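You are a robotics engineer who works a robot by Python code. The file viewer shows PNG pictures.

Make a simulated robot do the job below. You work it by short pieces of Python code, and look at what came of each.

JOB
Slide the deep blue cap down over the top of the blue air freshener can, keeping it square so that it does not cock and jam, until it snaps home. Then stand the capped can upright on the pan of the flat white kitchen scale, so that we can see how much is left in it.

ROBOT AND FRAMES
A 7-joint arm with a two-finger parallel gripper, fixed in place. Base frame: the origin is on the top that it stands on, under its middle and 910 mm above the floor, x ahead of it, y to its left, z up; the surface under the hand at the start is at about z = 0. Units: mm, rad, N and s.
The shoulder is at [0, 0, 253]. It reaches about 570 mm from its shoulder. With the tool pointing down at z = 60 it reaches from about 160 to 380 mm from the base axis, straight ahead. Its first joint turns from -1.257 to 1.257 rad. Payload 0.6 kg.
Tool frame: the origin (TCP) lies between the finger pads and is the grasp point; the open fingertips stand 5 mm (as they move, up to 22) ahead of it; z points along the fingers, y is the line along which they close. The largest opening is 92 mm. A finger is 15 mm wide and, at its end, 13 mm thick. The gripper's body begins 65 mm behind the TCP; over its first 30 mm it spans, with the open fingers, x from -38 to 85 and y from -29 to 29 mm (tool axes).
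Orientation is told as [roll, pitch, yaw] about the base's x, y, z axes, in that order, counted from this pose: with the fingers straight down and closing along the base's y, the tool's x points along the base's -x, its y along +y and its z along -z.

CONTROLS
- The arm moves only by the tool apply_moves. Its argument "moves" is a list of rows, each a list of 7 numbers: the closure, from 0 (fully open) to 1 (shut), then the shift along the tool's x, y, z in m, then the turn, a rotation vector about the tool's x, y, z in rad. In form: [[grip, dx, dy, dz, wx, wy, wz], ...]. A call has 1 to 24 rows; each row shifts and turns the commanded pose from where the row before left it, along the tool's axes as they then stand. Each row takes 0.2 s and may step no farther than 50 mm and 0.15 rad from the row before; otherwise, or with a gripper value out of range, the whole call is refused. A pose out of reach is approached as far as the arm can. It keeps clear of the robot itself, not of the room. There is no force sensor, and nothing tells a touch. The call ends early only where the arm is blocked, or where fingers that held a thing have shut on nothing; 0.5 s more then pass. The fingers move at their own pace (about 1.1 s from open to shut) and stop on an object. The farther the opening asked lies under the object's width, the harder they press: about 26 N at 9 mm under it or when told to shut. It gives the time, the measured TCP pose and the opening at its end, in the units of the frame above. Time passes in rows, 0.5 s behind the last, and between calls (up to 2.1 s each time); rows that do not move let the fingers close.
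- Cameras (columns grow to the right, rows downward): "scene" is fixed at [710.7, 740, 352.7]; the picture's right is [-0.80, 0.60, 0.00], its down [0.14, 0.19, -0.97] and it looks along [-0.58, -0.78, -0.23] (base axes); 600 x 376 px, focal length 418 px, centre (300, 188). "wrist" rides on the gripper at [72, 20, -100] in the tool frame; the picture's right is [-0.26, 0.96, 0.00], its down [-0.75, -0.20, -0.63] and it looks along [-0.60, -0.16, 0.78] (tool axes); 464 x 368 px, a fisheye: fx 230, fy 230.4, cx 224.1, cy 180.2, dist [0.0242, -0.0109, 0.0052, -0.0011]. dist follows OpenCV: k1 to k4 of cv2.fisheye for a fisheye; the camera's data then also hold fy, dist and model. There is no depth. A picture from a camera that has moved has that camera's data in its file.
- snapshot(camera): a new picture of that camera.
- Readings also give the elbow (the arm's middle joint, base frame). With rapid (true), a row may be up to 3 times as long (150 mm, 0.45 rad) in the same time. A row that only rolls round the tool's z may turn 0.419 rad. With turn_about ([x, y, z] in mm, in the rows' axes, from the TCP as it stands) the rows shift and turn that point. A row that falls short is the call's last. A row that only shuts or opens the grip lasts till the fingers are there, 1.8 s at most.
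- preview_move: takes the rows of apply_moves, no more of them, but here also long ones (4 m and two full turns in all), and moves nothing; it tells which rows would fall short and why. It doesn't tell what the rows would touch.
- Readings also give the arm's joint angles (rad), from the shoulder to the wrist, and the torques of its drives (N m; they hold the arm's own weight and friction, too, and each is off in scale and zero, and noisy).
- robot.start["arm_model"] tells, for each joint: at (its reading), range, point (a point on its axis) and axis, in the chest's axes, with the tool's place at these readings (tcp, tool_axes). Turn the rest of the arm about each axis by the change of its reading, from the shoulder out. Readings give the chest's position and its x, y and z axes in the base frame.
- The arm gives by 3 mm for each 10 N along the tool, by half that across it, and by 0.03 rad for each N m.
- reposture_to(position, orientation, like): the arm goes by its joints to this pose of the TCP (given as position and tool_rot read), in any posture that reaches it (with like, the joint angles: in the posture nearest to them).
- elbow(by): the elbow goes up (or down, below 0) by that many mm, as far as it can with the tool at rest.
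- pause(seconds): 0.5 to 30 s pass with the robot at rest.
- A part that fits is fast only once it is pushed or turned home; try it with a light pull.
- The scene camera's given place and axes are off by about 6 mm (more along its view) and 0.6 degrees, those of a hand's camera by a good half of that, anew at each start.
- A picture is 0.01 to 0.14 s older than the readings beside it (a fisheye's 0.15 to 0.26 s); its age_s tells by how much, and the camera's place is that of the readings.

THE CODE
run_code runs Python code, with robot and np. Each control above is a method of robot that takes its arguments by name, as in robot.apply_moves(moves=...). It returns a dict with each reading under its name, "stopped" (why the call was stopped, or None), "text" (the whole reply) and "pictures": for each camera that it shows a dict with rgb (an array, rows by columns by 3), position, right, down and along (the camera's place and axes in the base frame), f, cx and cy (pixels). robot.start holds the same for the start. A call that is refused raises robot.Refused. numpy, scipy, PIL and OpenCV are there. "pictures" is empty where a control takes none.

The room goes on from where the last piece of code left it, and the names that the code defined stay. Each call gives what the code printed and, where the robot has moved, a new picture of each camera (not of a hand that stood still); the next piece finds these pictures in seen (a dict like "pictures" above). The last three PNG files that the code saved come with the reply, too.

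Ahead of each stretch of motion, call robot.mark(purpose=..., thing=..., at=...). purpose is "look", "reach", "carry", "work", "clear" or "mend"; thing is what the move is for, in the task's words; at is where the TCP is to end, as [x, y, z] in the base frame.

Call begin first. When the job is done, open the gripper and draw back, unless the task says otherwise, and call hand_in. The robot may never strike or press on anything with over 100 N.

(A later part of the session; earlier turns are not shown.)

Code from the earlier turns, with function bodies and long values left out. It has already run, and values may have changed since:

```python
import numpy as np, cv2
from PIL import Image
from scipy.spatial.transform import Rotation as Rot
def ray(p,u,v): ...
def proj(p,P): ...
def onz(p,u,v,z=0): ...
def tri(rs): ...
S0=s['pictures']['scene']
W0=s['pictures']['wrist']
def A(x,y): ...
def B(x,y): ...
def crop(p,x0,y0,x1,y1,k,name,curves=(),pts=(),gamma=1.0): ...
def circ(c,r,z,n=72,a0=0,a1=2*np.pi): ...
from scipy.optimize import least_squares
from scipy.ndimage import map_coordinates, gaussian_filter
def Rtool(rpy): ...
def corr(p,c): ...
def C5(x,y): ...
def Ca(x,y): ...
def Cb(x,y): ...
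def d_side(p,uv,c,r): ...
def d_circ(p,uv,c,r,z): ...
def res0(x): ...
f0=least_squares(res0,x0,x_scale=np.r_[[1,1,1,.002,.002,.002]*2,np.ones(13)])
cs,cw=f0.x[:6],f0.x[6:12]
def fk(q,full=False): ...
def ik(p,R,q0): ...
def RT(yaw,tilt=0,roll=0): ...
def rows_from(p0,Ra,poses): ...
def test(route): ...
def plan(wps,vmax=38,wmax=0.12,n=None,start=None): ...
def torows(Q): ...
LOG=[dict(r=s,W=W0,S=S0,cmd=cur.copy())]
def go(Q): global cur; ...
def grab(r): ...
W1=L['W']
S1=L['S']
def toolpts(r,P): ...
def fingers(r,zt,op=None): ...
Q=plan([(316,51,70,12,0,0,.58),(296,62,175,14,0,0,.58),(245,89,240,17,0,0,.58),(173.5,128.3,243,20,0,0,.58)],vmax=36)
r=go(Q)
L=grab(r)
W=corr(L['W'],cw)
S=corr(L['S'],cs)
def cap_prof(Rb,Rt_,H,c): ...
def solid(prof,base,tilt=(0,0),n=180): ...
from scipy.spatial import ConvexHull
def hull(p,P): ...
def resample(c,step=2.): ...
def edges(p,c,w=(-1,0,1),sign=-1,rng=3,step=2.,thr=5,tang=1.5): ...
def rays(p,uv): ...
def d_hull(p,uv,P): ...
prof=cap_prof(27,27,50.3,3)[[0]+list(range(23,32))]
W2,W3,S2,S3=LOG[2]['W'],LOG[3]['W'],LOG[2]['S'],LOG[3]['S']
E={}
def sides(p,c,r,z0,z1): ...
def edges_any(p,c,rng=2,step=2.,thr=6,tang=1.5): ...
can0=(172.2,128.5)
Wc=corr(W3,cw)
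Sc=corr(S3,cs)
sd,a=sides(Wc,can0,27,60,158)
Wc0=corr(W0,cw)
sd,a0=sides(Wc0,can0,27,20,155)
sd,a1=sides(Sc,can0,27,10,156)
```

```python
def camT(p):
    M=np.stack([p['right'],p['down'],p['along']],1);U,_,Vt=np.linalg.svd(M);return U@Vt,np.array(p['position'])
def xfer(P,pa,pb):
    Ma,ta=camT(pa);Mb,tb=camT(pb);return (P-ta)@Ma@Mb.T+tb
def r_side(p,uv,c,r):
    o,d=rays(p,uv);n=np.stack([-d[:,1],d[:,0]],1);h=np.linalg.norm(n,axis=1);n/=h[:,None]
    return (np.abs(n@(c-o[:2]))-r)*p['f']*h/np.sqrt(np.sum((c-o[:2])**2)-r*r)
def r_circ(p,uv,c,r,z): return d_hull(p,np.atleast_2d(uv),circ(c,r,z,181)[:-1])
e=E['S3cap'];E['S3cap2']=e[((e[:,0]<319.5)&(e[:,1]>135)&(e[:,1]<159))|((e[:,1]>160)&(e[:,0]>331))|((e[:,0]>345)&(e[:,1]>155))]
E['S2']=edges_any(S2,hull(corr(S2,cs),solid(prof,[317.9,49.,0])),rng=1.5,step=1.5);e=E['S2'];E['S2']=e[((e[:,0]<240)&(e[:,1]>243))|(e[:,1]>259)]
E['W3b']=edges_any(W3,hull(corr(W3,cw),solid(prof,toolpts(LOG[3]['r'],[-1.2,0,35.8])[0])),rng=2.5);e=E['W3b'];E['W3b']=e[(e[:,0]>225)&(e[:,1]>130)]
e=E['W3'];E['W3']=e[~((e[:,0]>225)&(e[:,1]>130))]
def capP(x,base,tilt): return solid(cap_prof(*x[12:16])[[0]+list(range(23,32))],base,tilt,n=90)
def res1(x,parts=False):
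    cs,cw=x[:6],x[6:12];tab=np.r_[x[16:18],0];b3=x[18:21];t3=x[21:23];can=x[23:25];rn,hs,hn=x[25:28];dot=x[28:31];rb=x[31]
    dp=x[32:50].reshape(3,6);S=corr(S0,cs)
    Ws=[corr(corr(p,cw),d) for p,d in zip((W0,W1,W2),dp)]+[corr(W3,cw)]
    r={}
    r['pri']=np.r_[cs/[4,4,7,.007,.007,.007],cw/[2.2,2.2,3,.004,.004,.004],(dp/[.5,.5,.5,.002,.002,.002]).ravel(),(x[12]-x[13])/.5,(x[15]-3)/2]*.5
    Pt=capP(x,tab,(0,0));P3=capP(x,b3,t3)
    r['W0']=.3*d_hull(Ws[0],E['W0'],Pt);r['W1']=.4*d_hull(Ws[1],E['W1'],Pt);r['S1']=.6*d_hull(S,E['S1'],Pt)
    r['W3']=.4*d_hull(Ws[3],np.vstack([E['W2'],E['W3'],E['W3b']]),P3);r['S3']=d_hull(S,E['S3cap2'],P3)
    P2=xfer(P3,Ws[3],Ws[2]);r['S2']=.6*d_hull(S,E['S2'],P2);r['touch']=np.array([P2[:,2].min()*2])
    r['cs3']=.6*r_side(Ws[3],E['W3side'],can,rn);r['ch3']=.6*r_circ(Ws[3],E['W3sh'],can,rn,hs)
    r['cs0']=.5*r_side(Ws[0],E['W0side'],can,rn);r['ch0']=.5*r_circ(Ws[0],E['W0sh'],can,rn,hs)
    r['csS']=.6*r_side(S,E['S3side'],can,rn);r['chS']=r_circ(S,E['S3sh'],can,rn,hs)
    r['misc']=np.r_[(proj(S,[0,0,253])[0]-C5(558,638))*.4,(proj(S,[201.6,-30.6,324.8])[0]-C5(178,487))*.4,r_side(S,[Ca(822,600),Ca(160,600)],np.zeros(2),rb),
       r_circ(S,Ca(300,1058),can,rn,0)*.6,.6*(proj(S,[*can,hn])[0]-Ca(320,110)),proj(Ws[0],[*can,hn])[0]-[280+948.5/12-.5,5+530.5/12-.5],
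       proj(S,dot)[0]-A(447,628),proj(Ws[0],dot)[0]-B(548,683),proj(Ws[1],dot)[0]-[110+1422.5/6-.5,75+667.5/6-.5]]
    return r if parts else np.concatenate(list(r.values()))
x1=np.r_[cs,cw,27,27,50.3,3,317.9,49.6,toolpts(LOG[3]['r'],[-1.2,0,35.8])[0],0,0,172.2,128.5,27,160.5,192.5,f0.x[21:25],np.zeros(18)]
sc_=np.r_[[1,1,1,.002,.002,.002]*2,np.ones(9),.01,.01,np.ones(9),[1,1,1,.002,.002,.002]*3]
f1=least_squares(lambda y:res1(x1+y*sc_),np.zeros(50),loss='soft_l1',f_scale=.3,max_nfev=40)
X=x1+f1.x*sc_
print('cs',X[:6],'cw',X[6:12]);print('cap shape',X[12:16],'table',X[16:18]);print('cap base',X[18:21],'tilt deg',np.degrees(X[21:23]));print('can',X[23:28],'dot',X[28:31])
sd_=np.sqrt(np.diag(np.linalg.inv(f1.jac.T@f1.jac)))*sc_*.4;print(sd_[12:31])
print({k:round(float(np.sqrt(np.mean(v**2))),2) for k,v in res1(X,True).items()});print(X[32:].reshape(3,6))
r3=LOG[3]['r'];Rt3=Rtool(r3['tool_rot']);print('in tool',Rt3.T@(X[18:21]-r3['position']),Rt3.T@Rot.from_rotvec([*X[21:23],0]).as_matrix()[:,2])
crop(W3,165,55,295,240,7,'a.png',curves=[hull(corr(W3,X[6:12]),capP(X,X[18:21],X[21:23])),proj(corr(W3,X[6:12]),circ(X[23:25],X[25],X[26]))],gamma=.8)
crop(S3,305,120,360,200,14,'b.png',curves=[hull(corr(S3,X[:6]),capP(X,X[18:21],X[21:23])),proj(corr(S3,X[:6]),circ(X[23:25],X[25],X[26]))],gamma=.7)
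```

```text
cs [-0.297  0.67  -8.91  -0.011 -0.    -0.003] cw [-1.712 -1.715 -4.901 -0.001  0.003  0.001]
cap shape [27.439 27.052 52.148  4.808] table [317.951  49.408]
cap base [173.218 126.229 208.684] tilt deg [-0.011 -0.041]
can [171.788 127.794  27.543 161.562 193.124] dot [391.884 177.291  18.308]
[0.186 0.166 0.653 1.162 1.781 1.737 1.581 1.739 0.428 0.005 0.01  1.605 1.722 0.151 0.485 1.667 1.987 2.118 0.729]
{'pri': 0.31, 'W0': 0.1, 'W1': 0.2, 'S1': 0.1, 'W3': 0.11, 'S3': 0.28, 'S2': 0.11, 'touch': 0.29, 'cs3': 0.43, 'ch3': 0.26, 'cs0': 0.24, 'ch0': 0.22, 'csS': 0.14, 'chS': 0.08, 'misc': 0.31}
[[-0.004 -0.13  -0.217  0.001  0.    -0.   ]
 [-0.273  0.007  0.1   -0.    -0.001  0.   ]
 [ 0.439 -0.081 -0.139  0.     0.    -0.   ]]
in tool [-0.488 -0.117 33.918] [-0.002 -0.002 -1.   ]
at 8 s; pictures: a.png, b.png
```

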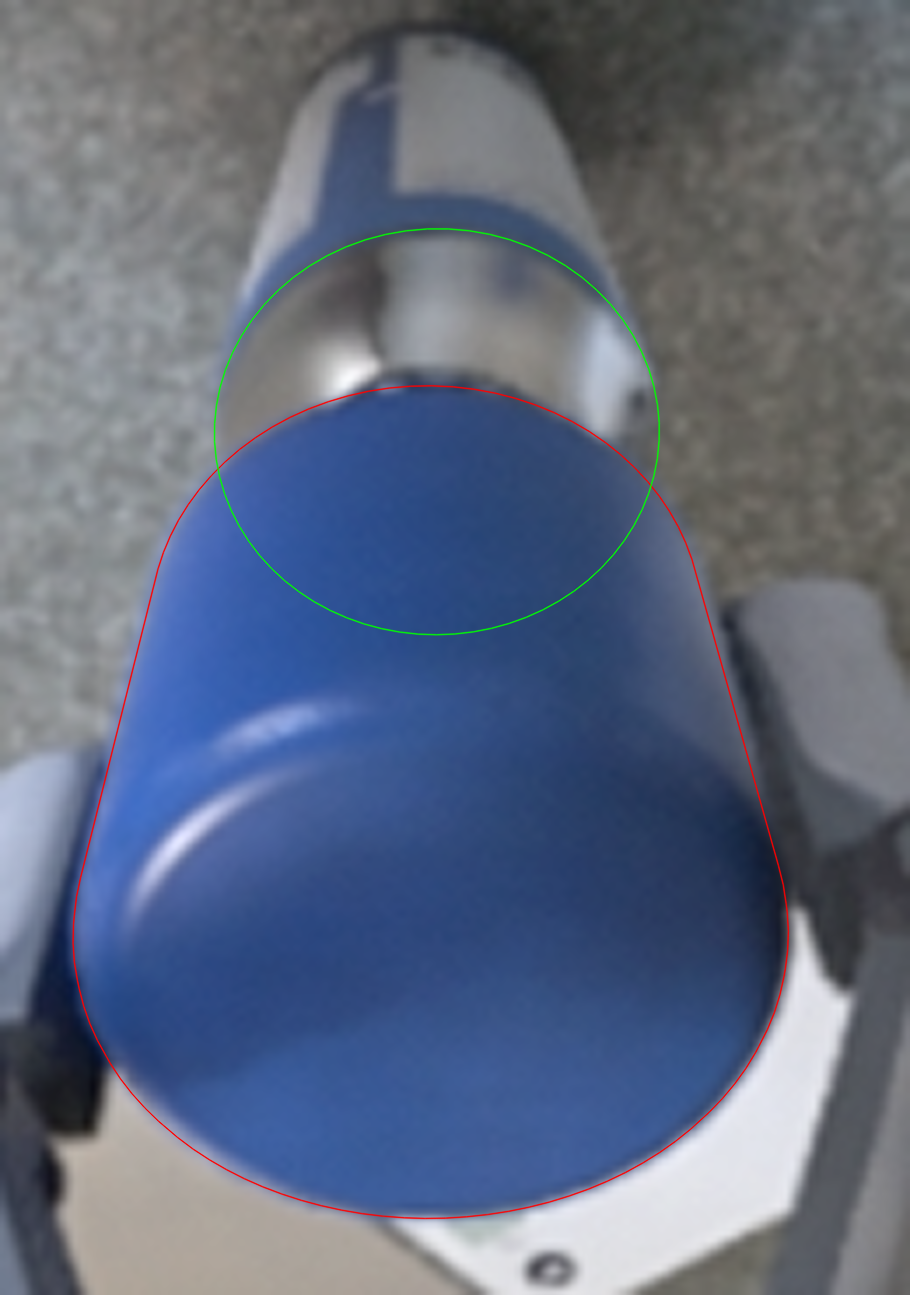

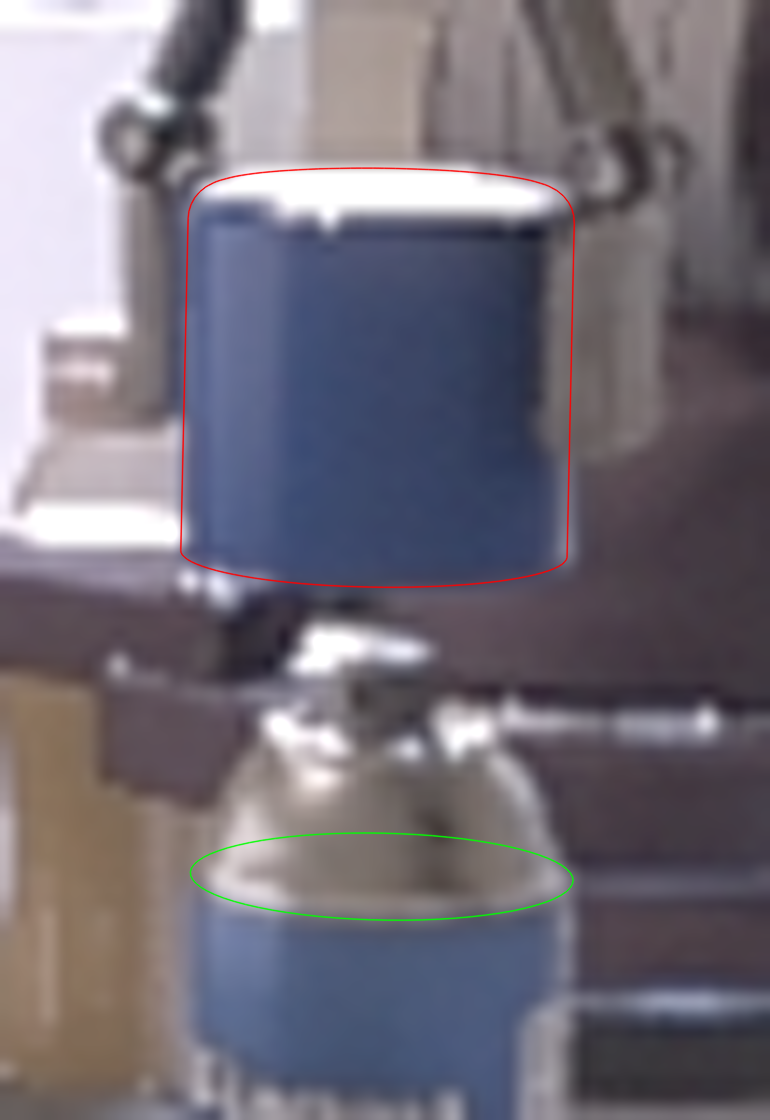

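```python
cs,cw=X[:6],X[6:12]
robot.mark(purpose='work',thing='deep blue cap',at=[172,129,206])
r=go(plan([(172.3,129.6,228,20,0,0,.58),(172.1,129.8,206,20,0,0,.58)],vmax=10))
L=grab(r)
def show(L,box=(165,75,295,240)):
    W=corr(L['W'],cw);S=corr(L['S'],cs)
    P=xfer(capP(X,X[18:21],X[21:23]),corr(W3,cw),W);b=xfer(X[18:21],corr(W3,cw),W);print('cap base if no slip',b,'can',X[23:25],X[26])
    crop(L['W'],*box,7,'a.png',curves=[hull(W,P),proj(W,circ(X[23:25],X[25],X[26])),proj(W,circ(X[23:25],X[25],0))],gamma=.8)
    crop(L['S'],305,135,360,205,14,'b.png',curves=[hull(S,P),proj(S,circ(X[23:25],X[25],X[26]))],gamma=.7)
    crop(L['W'],180,60,275,145,12,'c.png',gamma=.7)
show(L,(165,55,295,240))
```

```text
cmd [172.1  129.8  206.    20.     0.     0.     0.58] 6 rows; stopped: None
time_s: 9.2
position: [170.3, 127.7, 205.8]
tool_rot: [-0.002, -0.003, 0.35]
opening: 56.0
joint angles: [-0.459, 0.037, 0.194, 1.929, 0.024, 1.175, 0.281]
joint torques: [0.25, -2.21, -0.23, -2.05, 0.02, -0.06, -0.06]
elbow: [23.8, 16.8, 438.5]
joints allow a turn about the tool's z of: [2.618, -3.316]
cap base if no slip [171.855 126.523 171.139] can [171.788 127.794] 161.56217681375404
at 9 s; pictures: scene, wrist, a.png, b.png, c.png
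```

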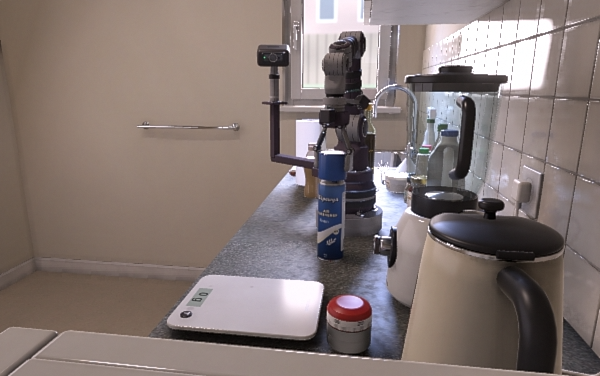

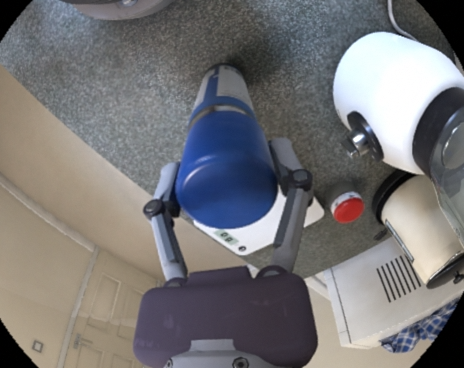

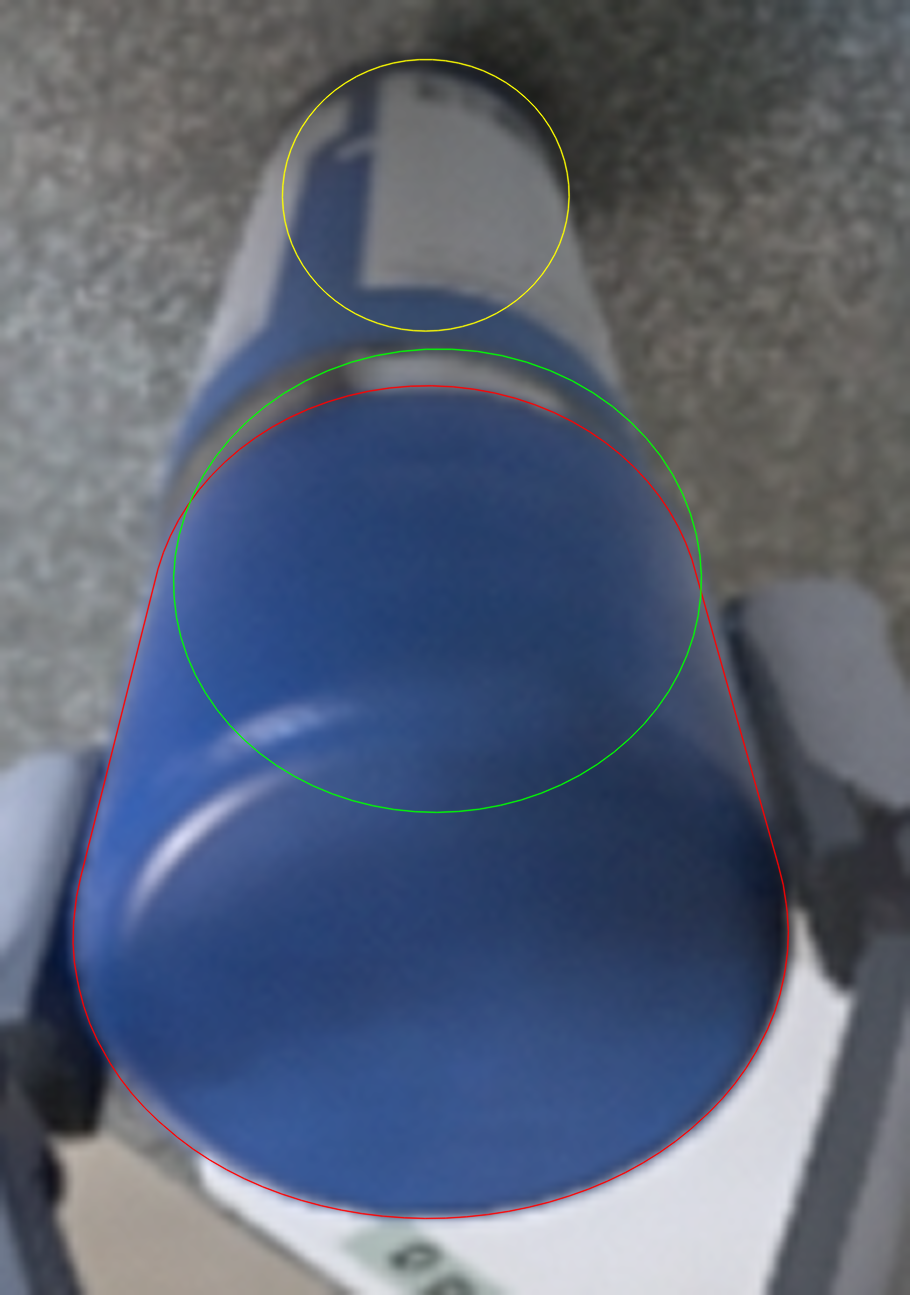

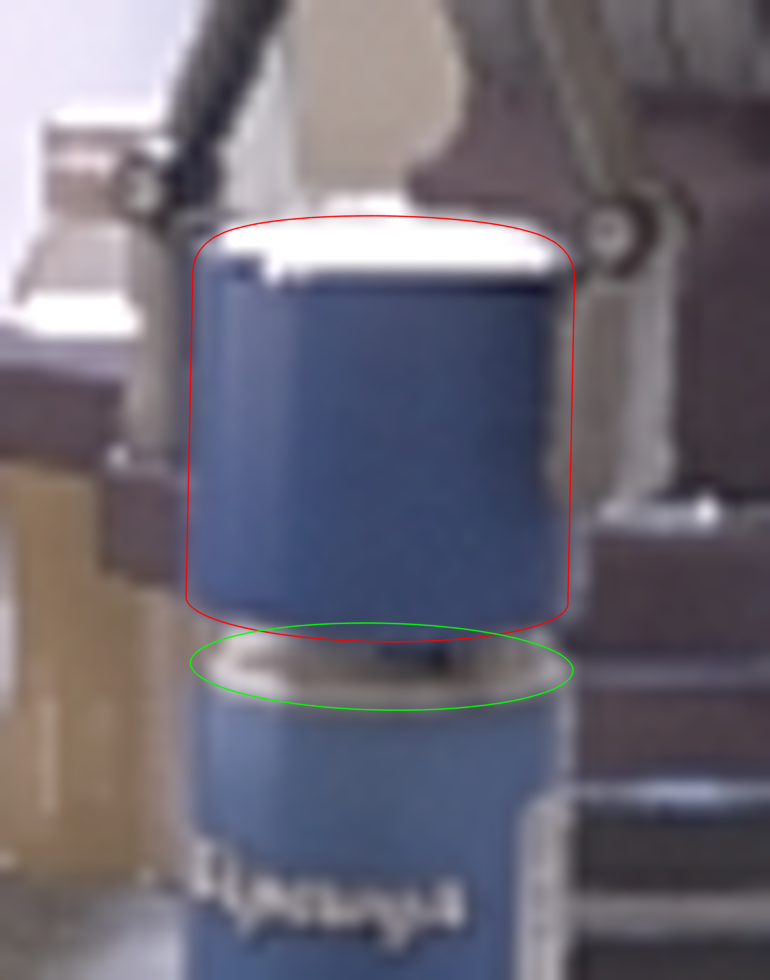

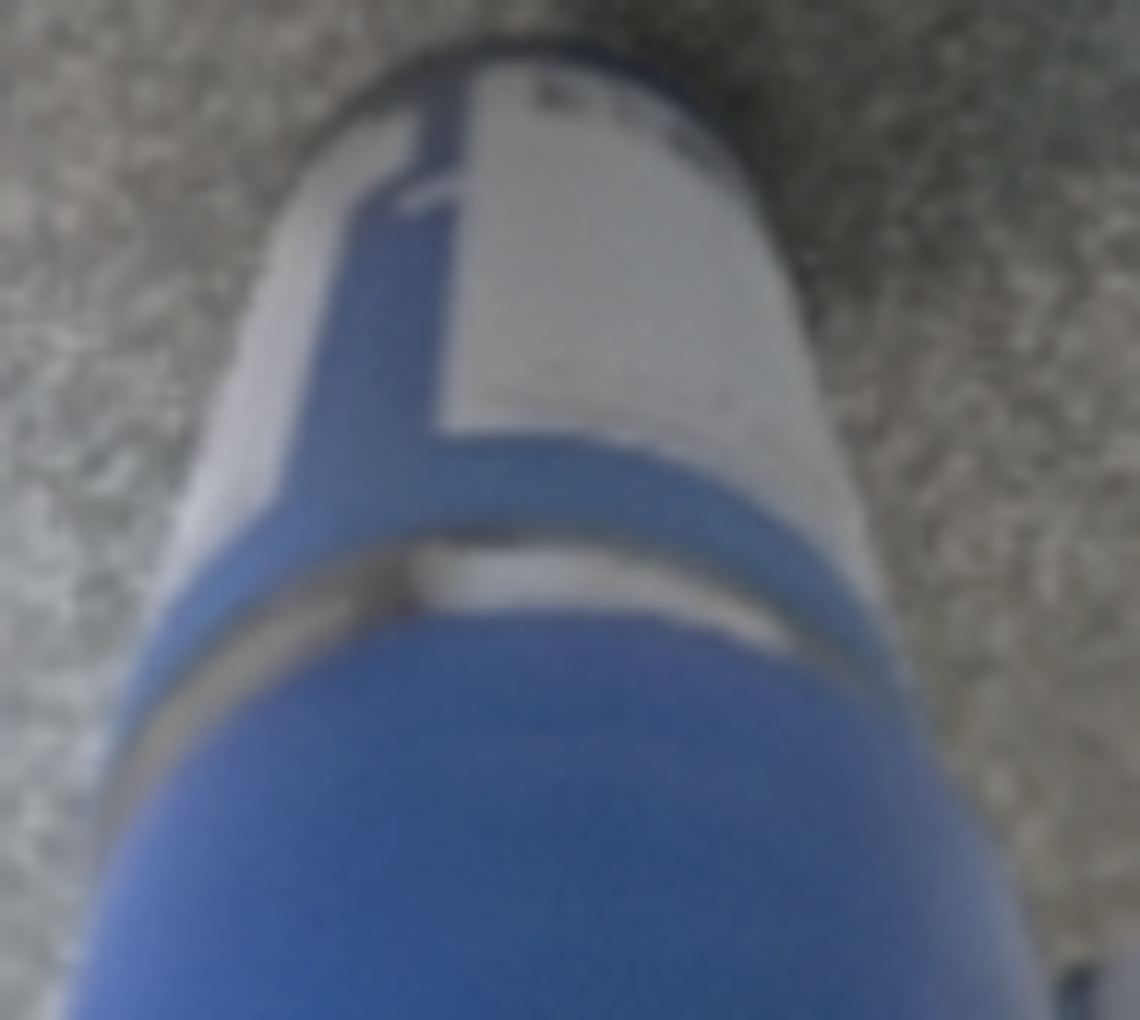

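```python
def can_in_view(L,c0=None,sh=True):
    W=corr(L['W'],cw);c=np.array(X[23:25] if c0 is None else c0);h=X[26]
    for it in range(2):
        sd,a=sides(W,c,X[25],70,143)
        es=np.vstack([edges_any(L['W'],k,step=1.5,rng=2.5) for k in sd])
        eh=max([edges(L['W'],proj(W,circ(c,X[25],h,60,a-.9,a+.9)),sign=g,rng=2,step=1.5,thr=4) for g in(1,-1)],key=len)
        f=least_squares(lambda y:np.r_[r_side(W,es,y[:2],X[25]),r_circ(W,eh,y[:2],X[25],y[2]),(y[2]-X[26])/1.],np.r_[c,h],loss='soft_l1',f_scale=.3);c=f.x[:2];h=f.x[2]
    return c,h,es,eh
c,h,es,eh=can_in_view(L,(171.5,126.2))
b=xfer(X[18:21],corr(W3,cw),corr(L['W'],cw));print(c,h,b,'can-cap',c-b[:2],h-b[2])
S=corr(L['S'],cs);P=xfer(capP(X,X[18:21],X[21:23]),corr(W3,cw),corr(L['W'],cw))
e=edges_any(L['S'],hull(S,P),rng=1.5,step=1.5)
crop(L['W'],180,60,275,145,12,'a.png',pts=[es,eh],gamma=.7)
crop(L['S'],305,140,360,200,16,'b.png',gamma=.7)
for l in LOG: print(l['cmd'][:3],l['r']['position'],fk(l['r']['joint angles'])[0],l['W']['position']-Rtool(l['r']['tool_rot'])@[73.3,20.4,-100.3])
```

```text
[171.625 124.65 ] 160.3747798938711 [171.855 126.523 171.139] can-cap [-0.23  -1.874] -10.764184698707254
[201.6 -30.6 329.8] [201.6, -30.6, 329.8] [200.803 -30.722 329.956] [201.579 -30.673 329.947]
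[318.  49.  88.] [317.4, 48.1, 89.4] [317.002  48.271  88.823] [317.039  48.538  89.293]
[318.2  49.7  33.5] [316.8, 48.7, 35.8] [316.781  49.101  34.788] [317.243  47.097  34.646]
[173.5 128.3 243. ] [172.6, 126.2, 242.6] [172.38  126.119 243.15 ] [172.602 125.986 243.461]
[172.1 129.8 206. ] [170.3, 127.7, 205.8] [171.313 127.917 205.851] [171.502 126.186 206.061]
at 9 s; pictures: a.png, b.png
```

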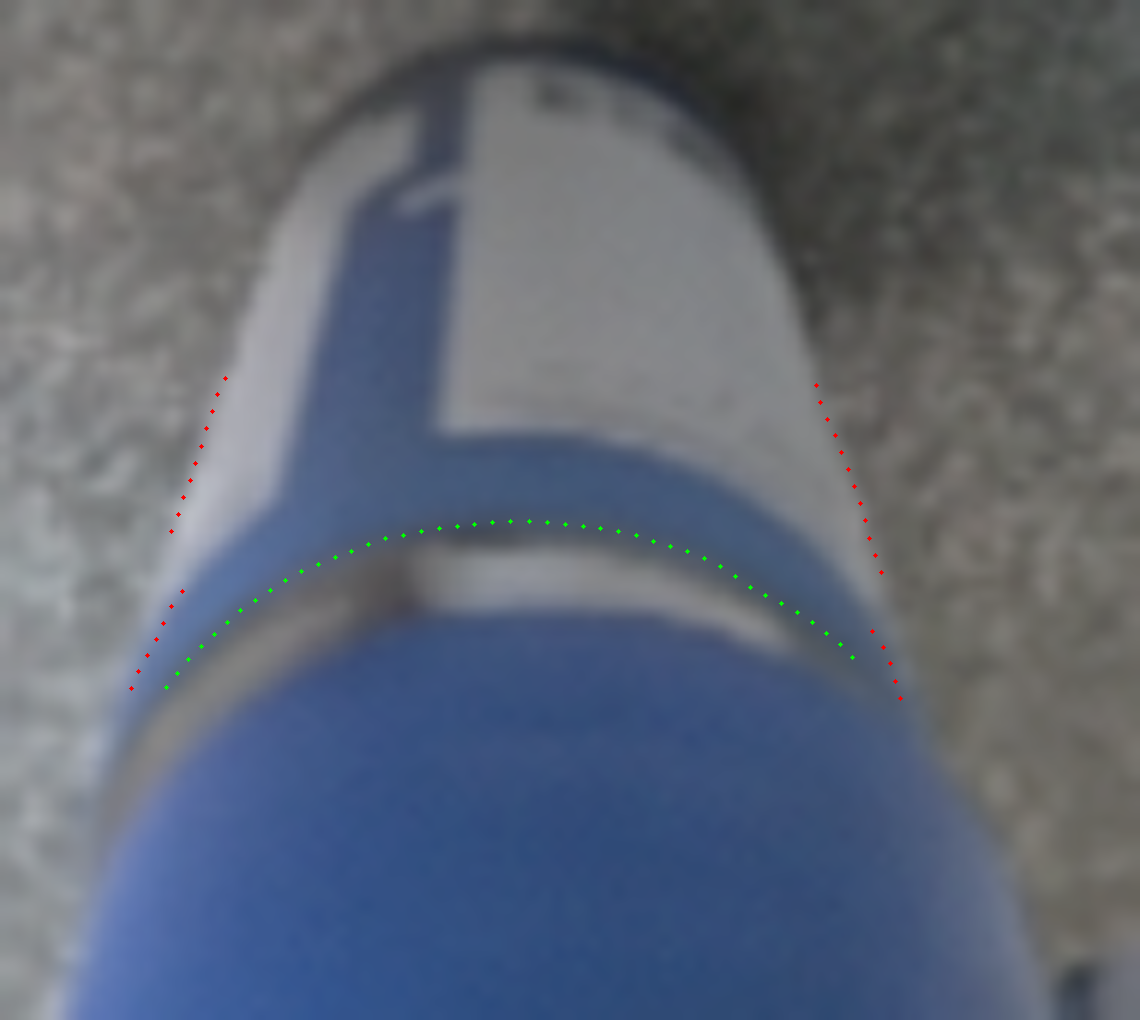

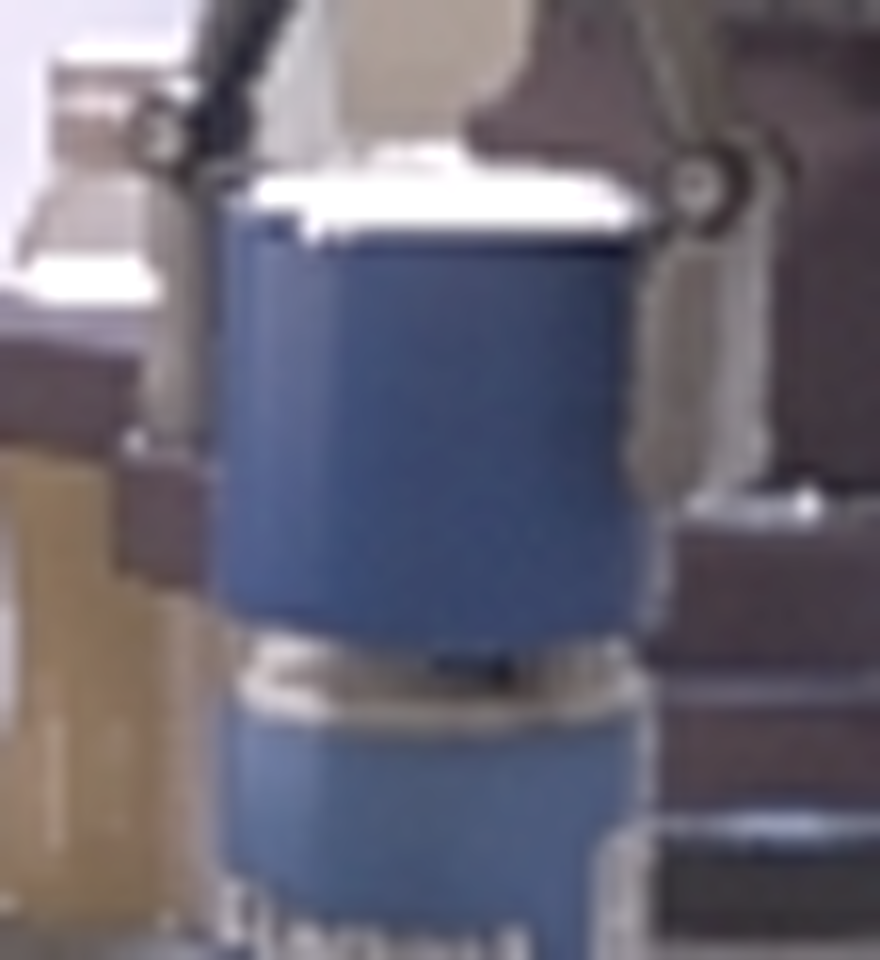

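```python
def can_scene(L,z0=10,z1=150):
    S=corr(L['S'],cs);sd,a=sides(S,X[23:25],X[25],z0,z1)
    A_=cv2.cvtColor(S3['rgb'],cv2.COLOR_RGB2GRAY).astype(np.float32);B_=cv2.cvtColor(L['S']['rgb'],cv2.COLOR_RGB2GRAY).astype(np.float32);out=[]
    for y0,y1 in((192,222),(222,252)):
        m=cv2.matchTemplate(B_[y0-12:y1+6,315:348],A_[y0:y1,321:342],cv2.TM_CCOEFF_NORMED);j,i=np.unravel_index(m.argmax(),m.shape)
        M=np.array([[1,0,315+i],[0,1,y0-12+j]],np.float32)
        _,M=cv2.findTransformECC(A_[y0:y1,321:342],B_,M,cv2.MOTION_TRANSLATION,(3,100,1e-5),None,1)
        out.append((M[:,2]-[321,y0])*2.02)
    print('can label shift in scene, mm (right,down) upper/lower',out)
can_scene(L)
robot.mark(purpose='work',thing='deep blue cap',at=[172,128,197])
Q=np.array([[172.0,129.0,204.8,20,0,0,.58],[171.9,128.5,203,20,0,0,.58],[171.9,128.5,200,20,0,0,.58],[171.9,128.5,197,20,0,0,.58]])
r=go(Q);L=grab(r);can_scene(L);show(L,(165,55,295,240))
try:
    c,h,es,eh=can_in_view(L,(171.5,126.2))
    b=xfer(X[18:21],corr(W3,cw),corr(L['W'],cw));print(c,h,b,'can-cap',c-b[:2],h-b[2])
except Exception as ex: print(ex)
```

```text
can label shift in scene, mm (right,down) upper/lower [array([-0.021, -0.019]), array([ 0.042, -0.023])]
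cmd [171.9  128.5  197.    20.     0.     0.     0.58] 4 rows; stopped: None
time_s: 10.5
position: [171.7, 127.4, 198.6]
tool_rot: [-0.002, -0.003, 0.35]
opening: 56.0
joint angles: [-0.459, 0.045, 0.194, 1.955, 0.028, 1.143, 0.279]
joint torques: [0.14, -0.93, -0.04, -0.77, -0.21, -0.52, -0.04]
elbow: [22.6, 19.1, 443.5]
joints allow a turn about the tool's z of: [2.618, -3.316]
can label shift in scene, mm (right,down) upper/lower [array([0.054, 0.164]), array([0.038, 0.197])]
cap base if no slip [171.233 127.959 164.406] can [171.788 127.794] 161.56217681375404
[171.131 127.718] 161.42204940358067 [171.233 127.959 164.406] can-cap [-0.102 -0.24 ] -2.9839681591967917
at 10 s; pictures: scene, wrist, a.png, b.png, c.png
```

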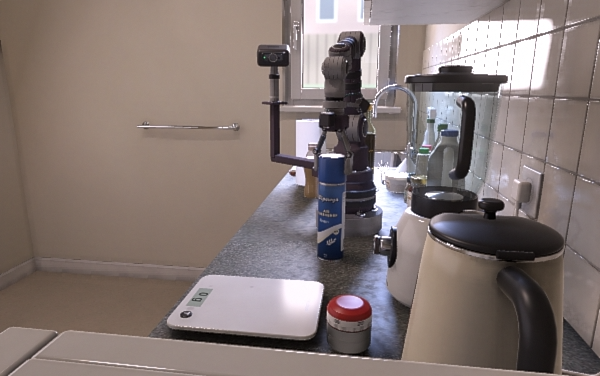

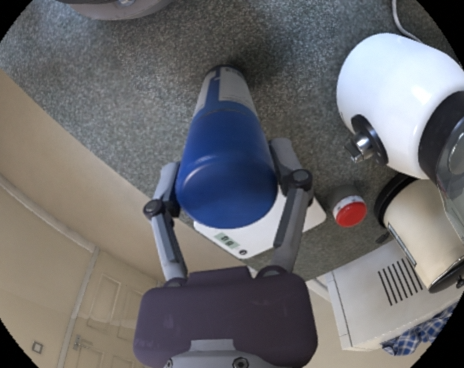

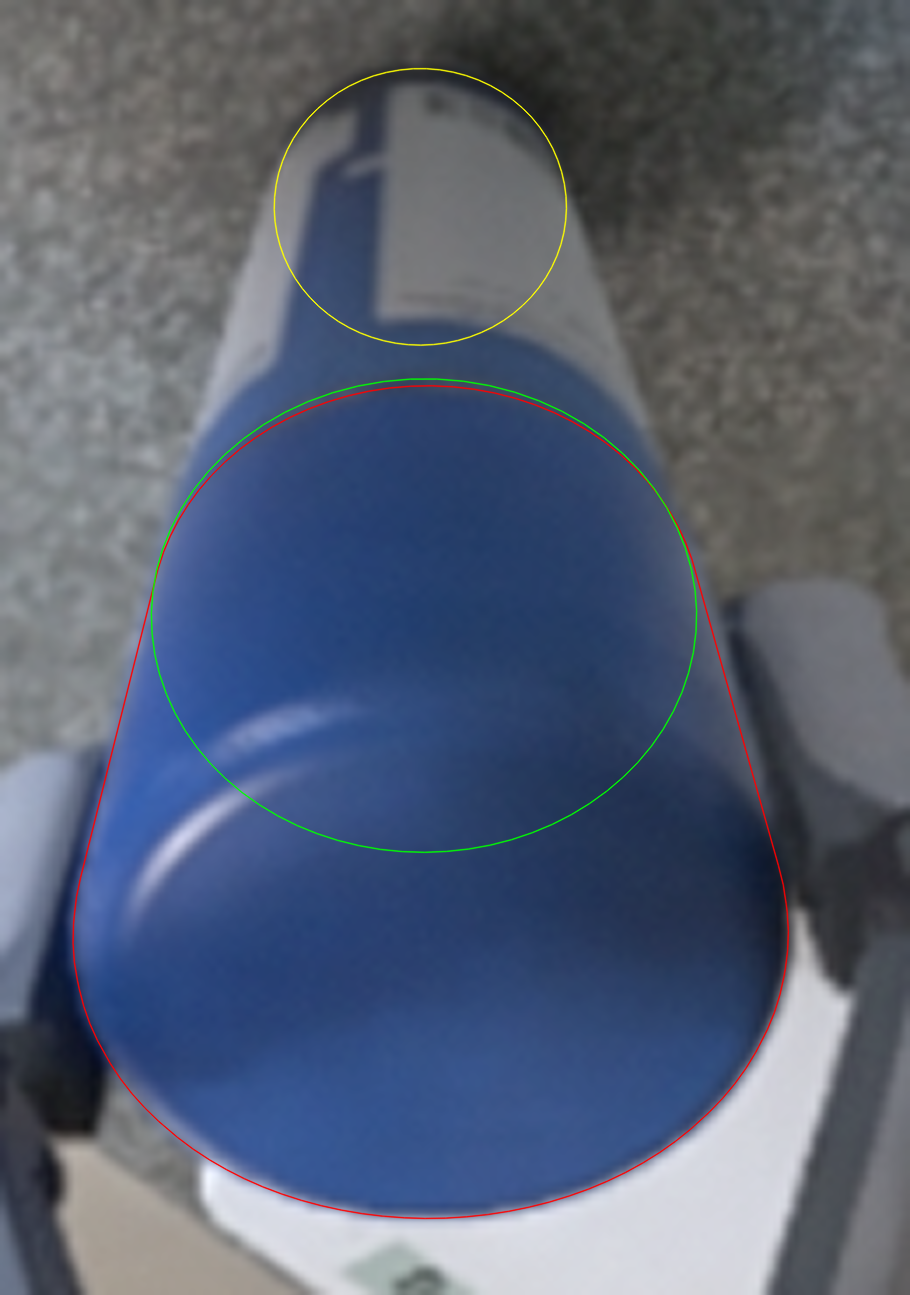

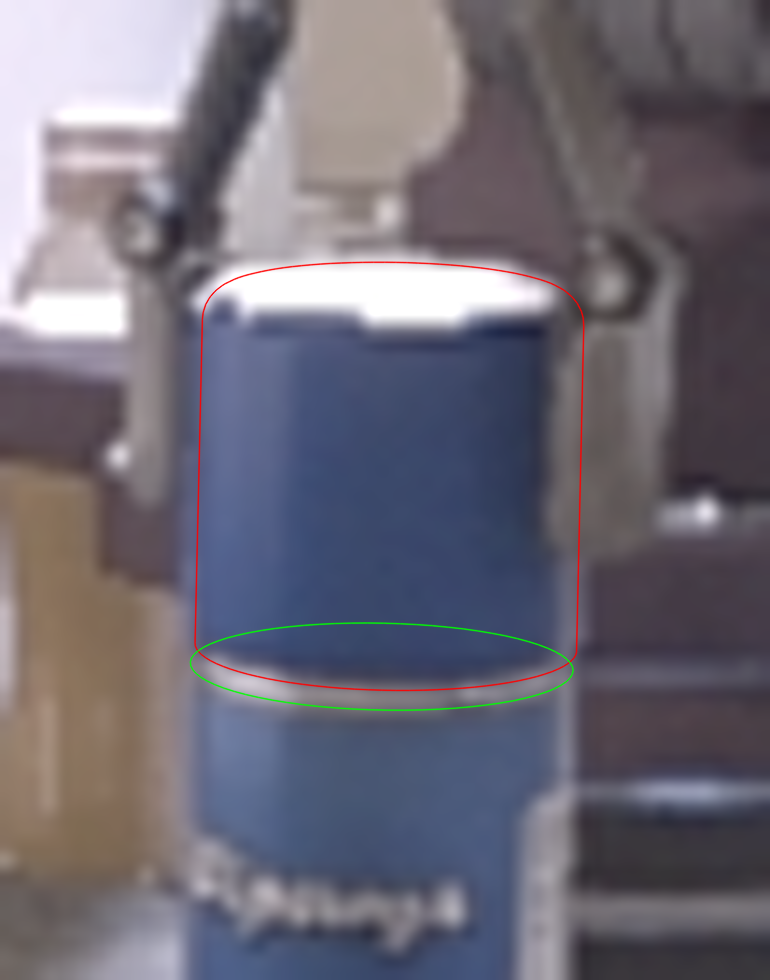

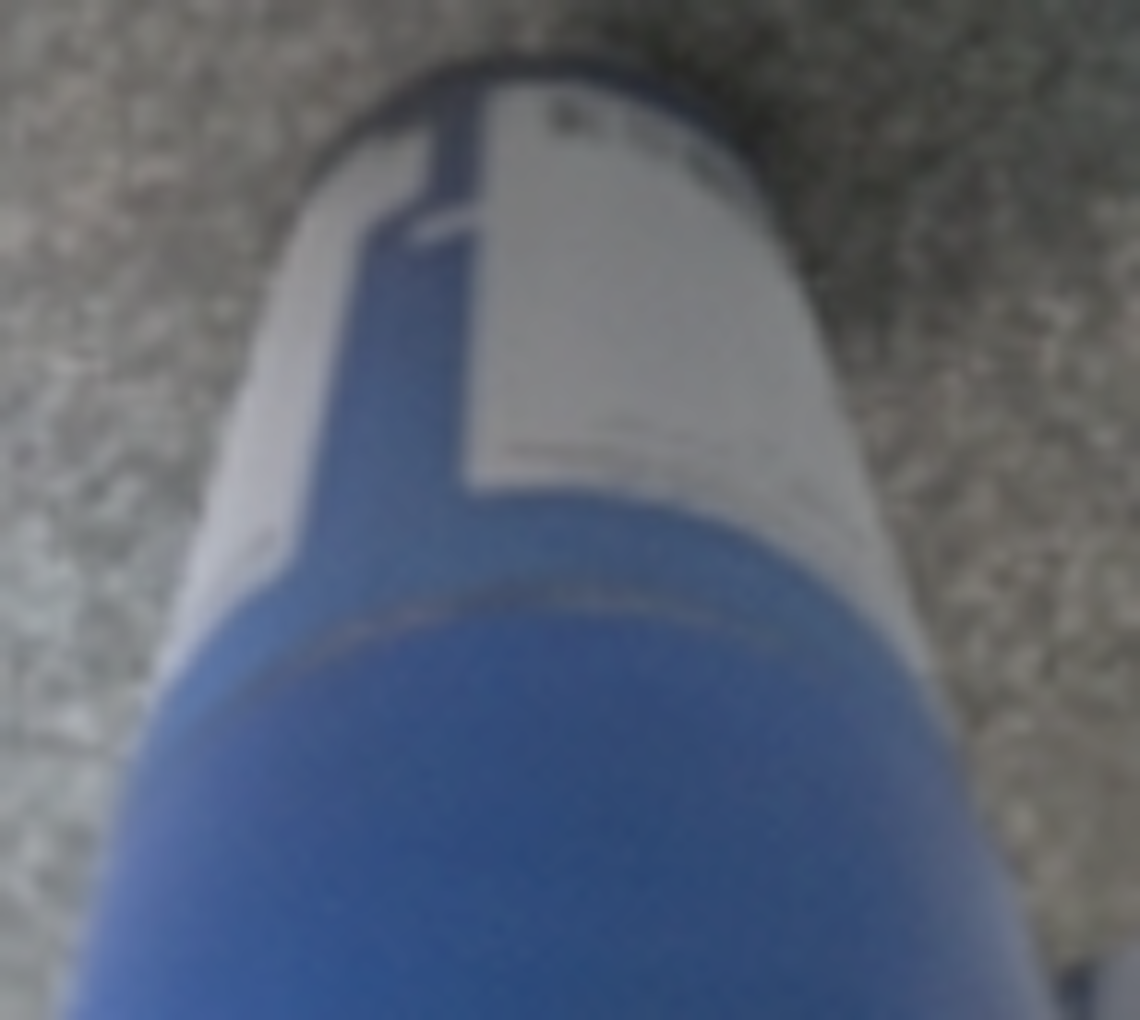

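```python
robot.mark(purpose='work',thing='deep blue cap',at=[172,128,194])
Q=np.array([[171.9,128.5,z,20,0,0,.58] for z in (195,192.5,190,188.5)])
r=go(Q);L=grab(r);can_scene(L);show(L,(165,55,295,240))
crop(L['S'],305,140,360,200,16,'b.png',gamma=.7)
```

```text
cmd [171.9  128.5  188.5   20.     0.     0.     0.58] 4 rows; stopped: None
time_s: 11.5
position: [171.2, 126.9, 193.6]
tool_rot: [-0.004, -0.005, 0.349]
opening: 56.0
joint angles: [-0.459, 0.052, 0.194, 1.979, 0.031, 1.107, 0.278]
joint torques: [-0.36, 0.82, 0.29, 0.56, -0.32, -0.47, -0.06]
elbow: [24.9, 19.9, 442.1]
joints allow a turn about the tool's z of: [2.618, -3.316]
can label shift in scene, mm (right,down) upper/lower [array([0.074, 0.155]), array([0.058, 0.21 ])]
cap base if no slip [172.362 126.295 159.07 ] can [171.788 127.794] 161.56217681375404
at 11 s; pictures: scene, wrist, a.png, c.png, b.png
```

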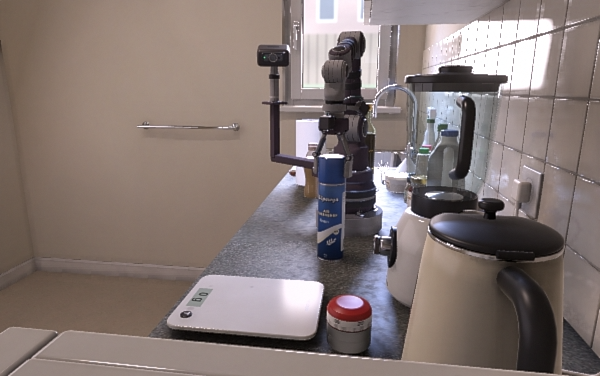

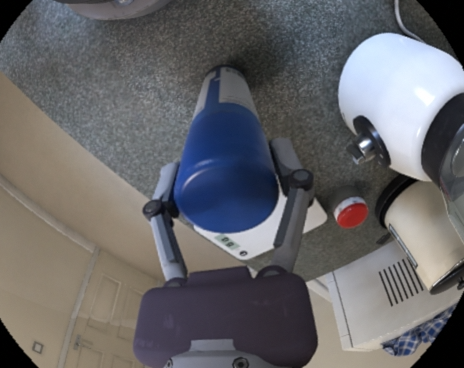

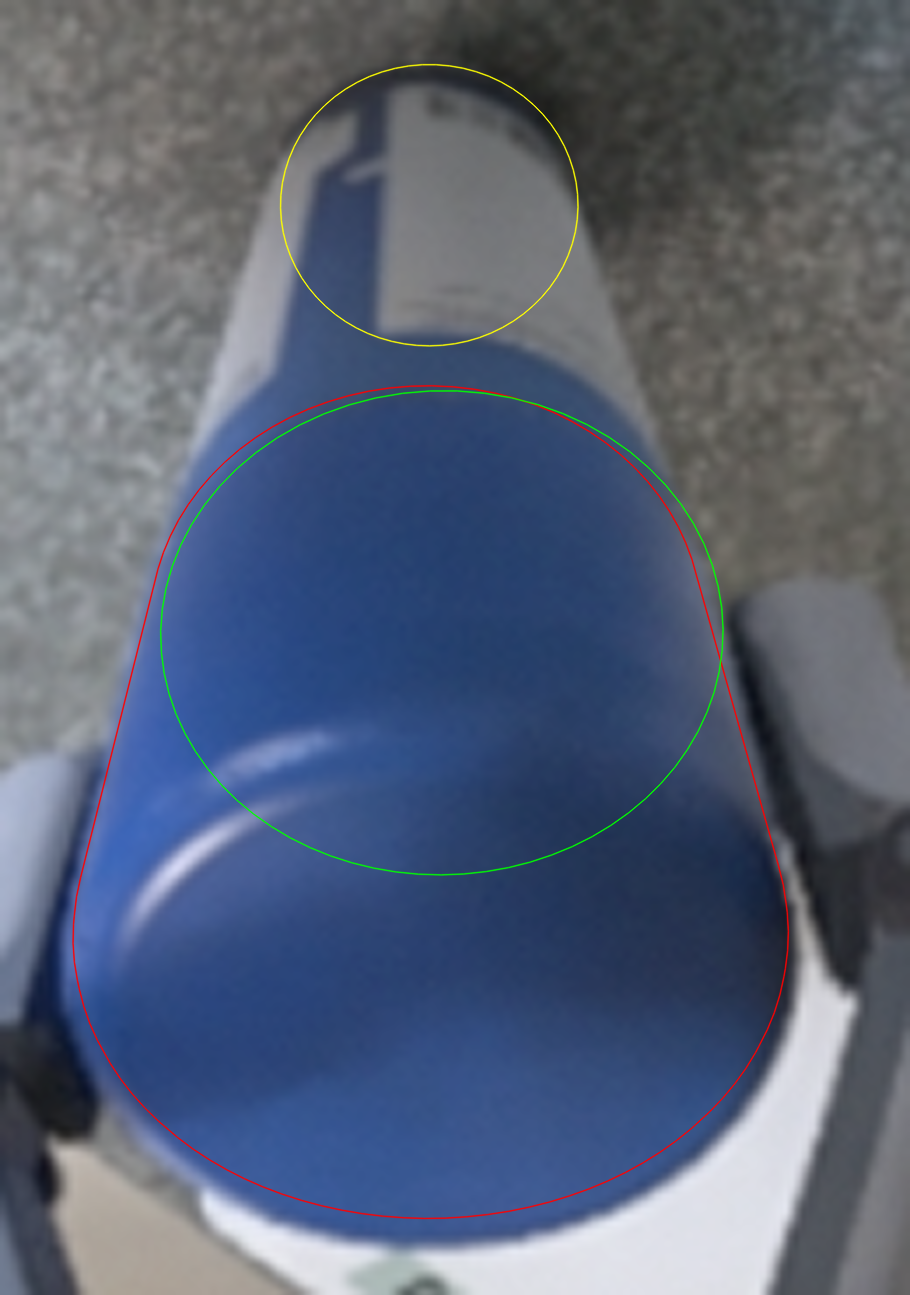

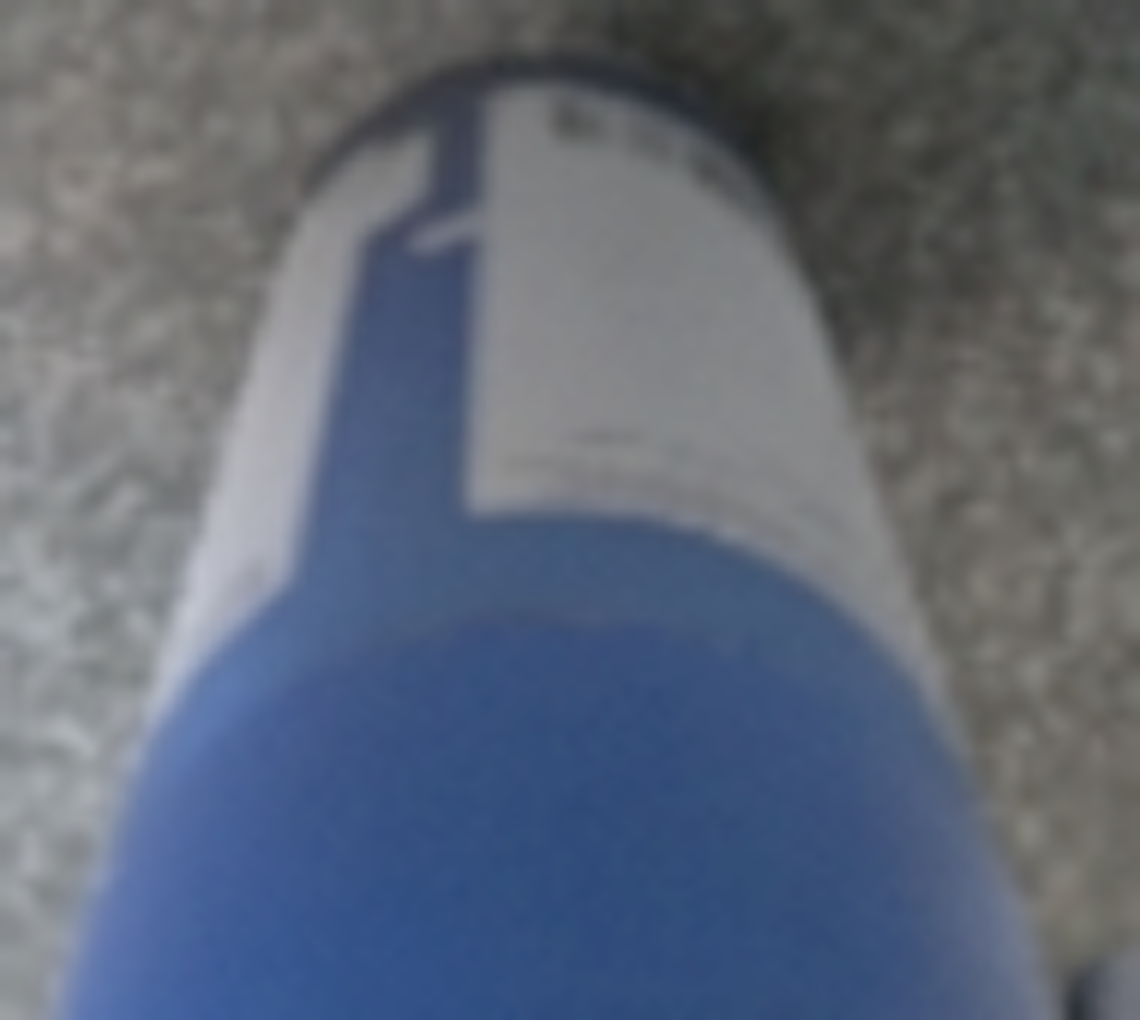

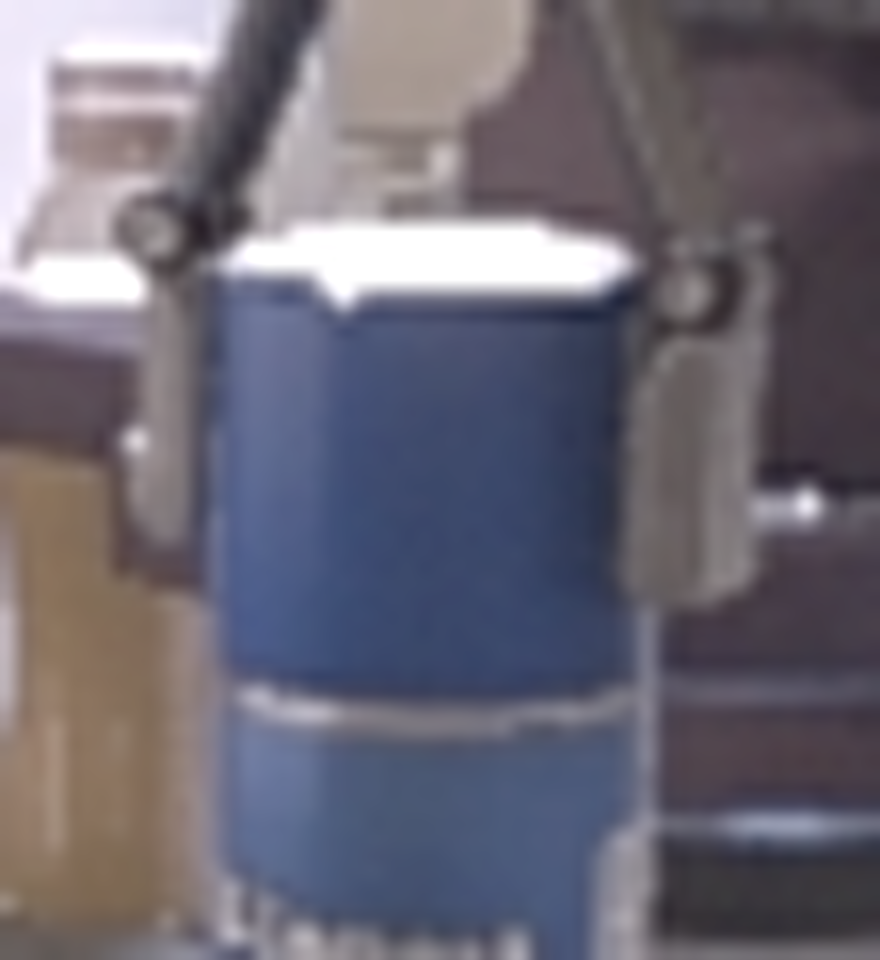

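```python
def cap_in_hand(L,dz=0):
    W=corr(W3,cw);b=X[18:21]+[0,0,dz];t=X[21:23]
    for it in range(2):
        e=edges_any(L['W'],hull(W,capP(X,b,t)),rng=2.5);e=e[e[:,1]>138]
        f=least_squares(lambda y:d_hull(W,e,capP(X,y,t)),b,loss='soft_l1',f_scale=.3);b=f.x
    return b-X[18:21]
for i,dz in((3,0),(4,0),(5,0),(6,3)): print(i,cap_in_hand(LOG[i],dz),fk(LOG[i]['r']['joint angles'])[0],LOG[i]['r']['position'])
for i in (0,1,3,4,5,6):
    print(i,LOG[i]['S']['rgb'][178:189,328:336,0].mean(1).round())
for i in (4,5,6):
    print(i,LOG[i]['S']['rgb'][148:162,332:340,0].mean(1).round())
ims=[cv2.resize((255*(LOG[i]['S']['rgb'][148:195,313:352]/255.)**.7).astype(np.uint8),None,fx=10,fy=10,interpolation=cv2.INTER_CUBIC) for i in (1,4,5,6)]
Image.fromarray(np.hstack(ims)).save('a.png')
def force(r,r0):
    t,R,P,Ax=fk(r['joint angles'],True);J=np.cross(Ax,t-P);d=np.array(r['joint torques'])-r0['joint torques']
    return np.linalg.lstsq(J,d,rcond=None)[0]
for i in (5,6): print(force(LOG[i]['r'],LOG[4]['r']))
```

```text
3 [-0.914  0.139  0.679] [172.38  126.119 243.15 ] [172.6, 126.2, 242.6]
4 [-0.908  0.16   0.695] [171.313 127.917 205.851] [170.3, 127.7, 205.8]
5 [-0.935  0.152  0.773] [171.032 127.063 199.409] [171.7, 127.4, 198.6]
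6 [-1.697  0.093  4.506] [171.568 126.92  193.595] [171.2, 126.9, 193.6]
0 [ 88.  86.  84.  84.  84.  87. 106.  84.  53.  47.  46.]
1 [ 86.  85.  82.  82.  82.  84. 106.  83.  52.  46.  46.]
3 [ 83.  83.  82.  82.  82.  84. 106.  83.  52.  46.  46.]
4 [31. 32. 39. 39. 46. 58. 88. 71. 47. 44. 45.]
5 [31. 31. 31. 30. 30. 44. 96. 84. 51. 44. 43.]
6 [31. 31. 31. 30. 31. 39. 78. 85. 54. 45. 44.]
4 [ 89. 119. 184. 255. 255. 255. 103.  31.  36.  37.  36.  35.  33.  32.]
5 [ 82.  92.  96.  83.  77. 147. 255. 255. 255. 228.  87.  33.  39.  37.]
6 [ 82.  92.  94.  85.  73. 111. 245. 255. 255. 255. 103.  36.  43.  42.]
[ 0.     0.001 -0.007]
[-0.     0.003 -0.015]
at 11 s; pictures: a.png
```

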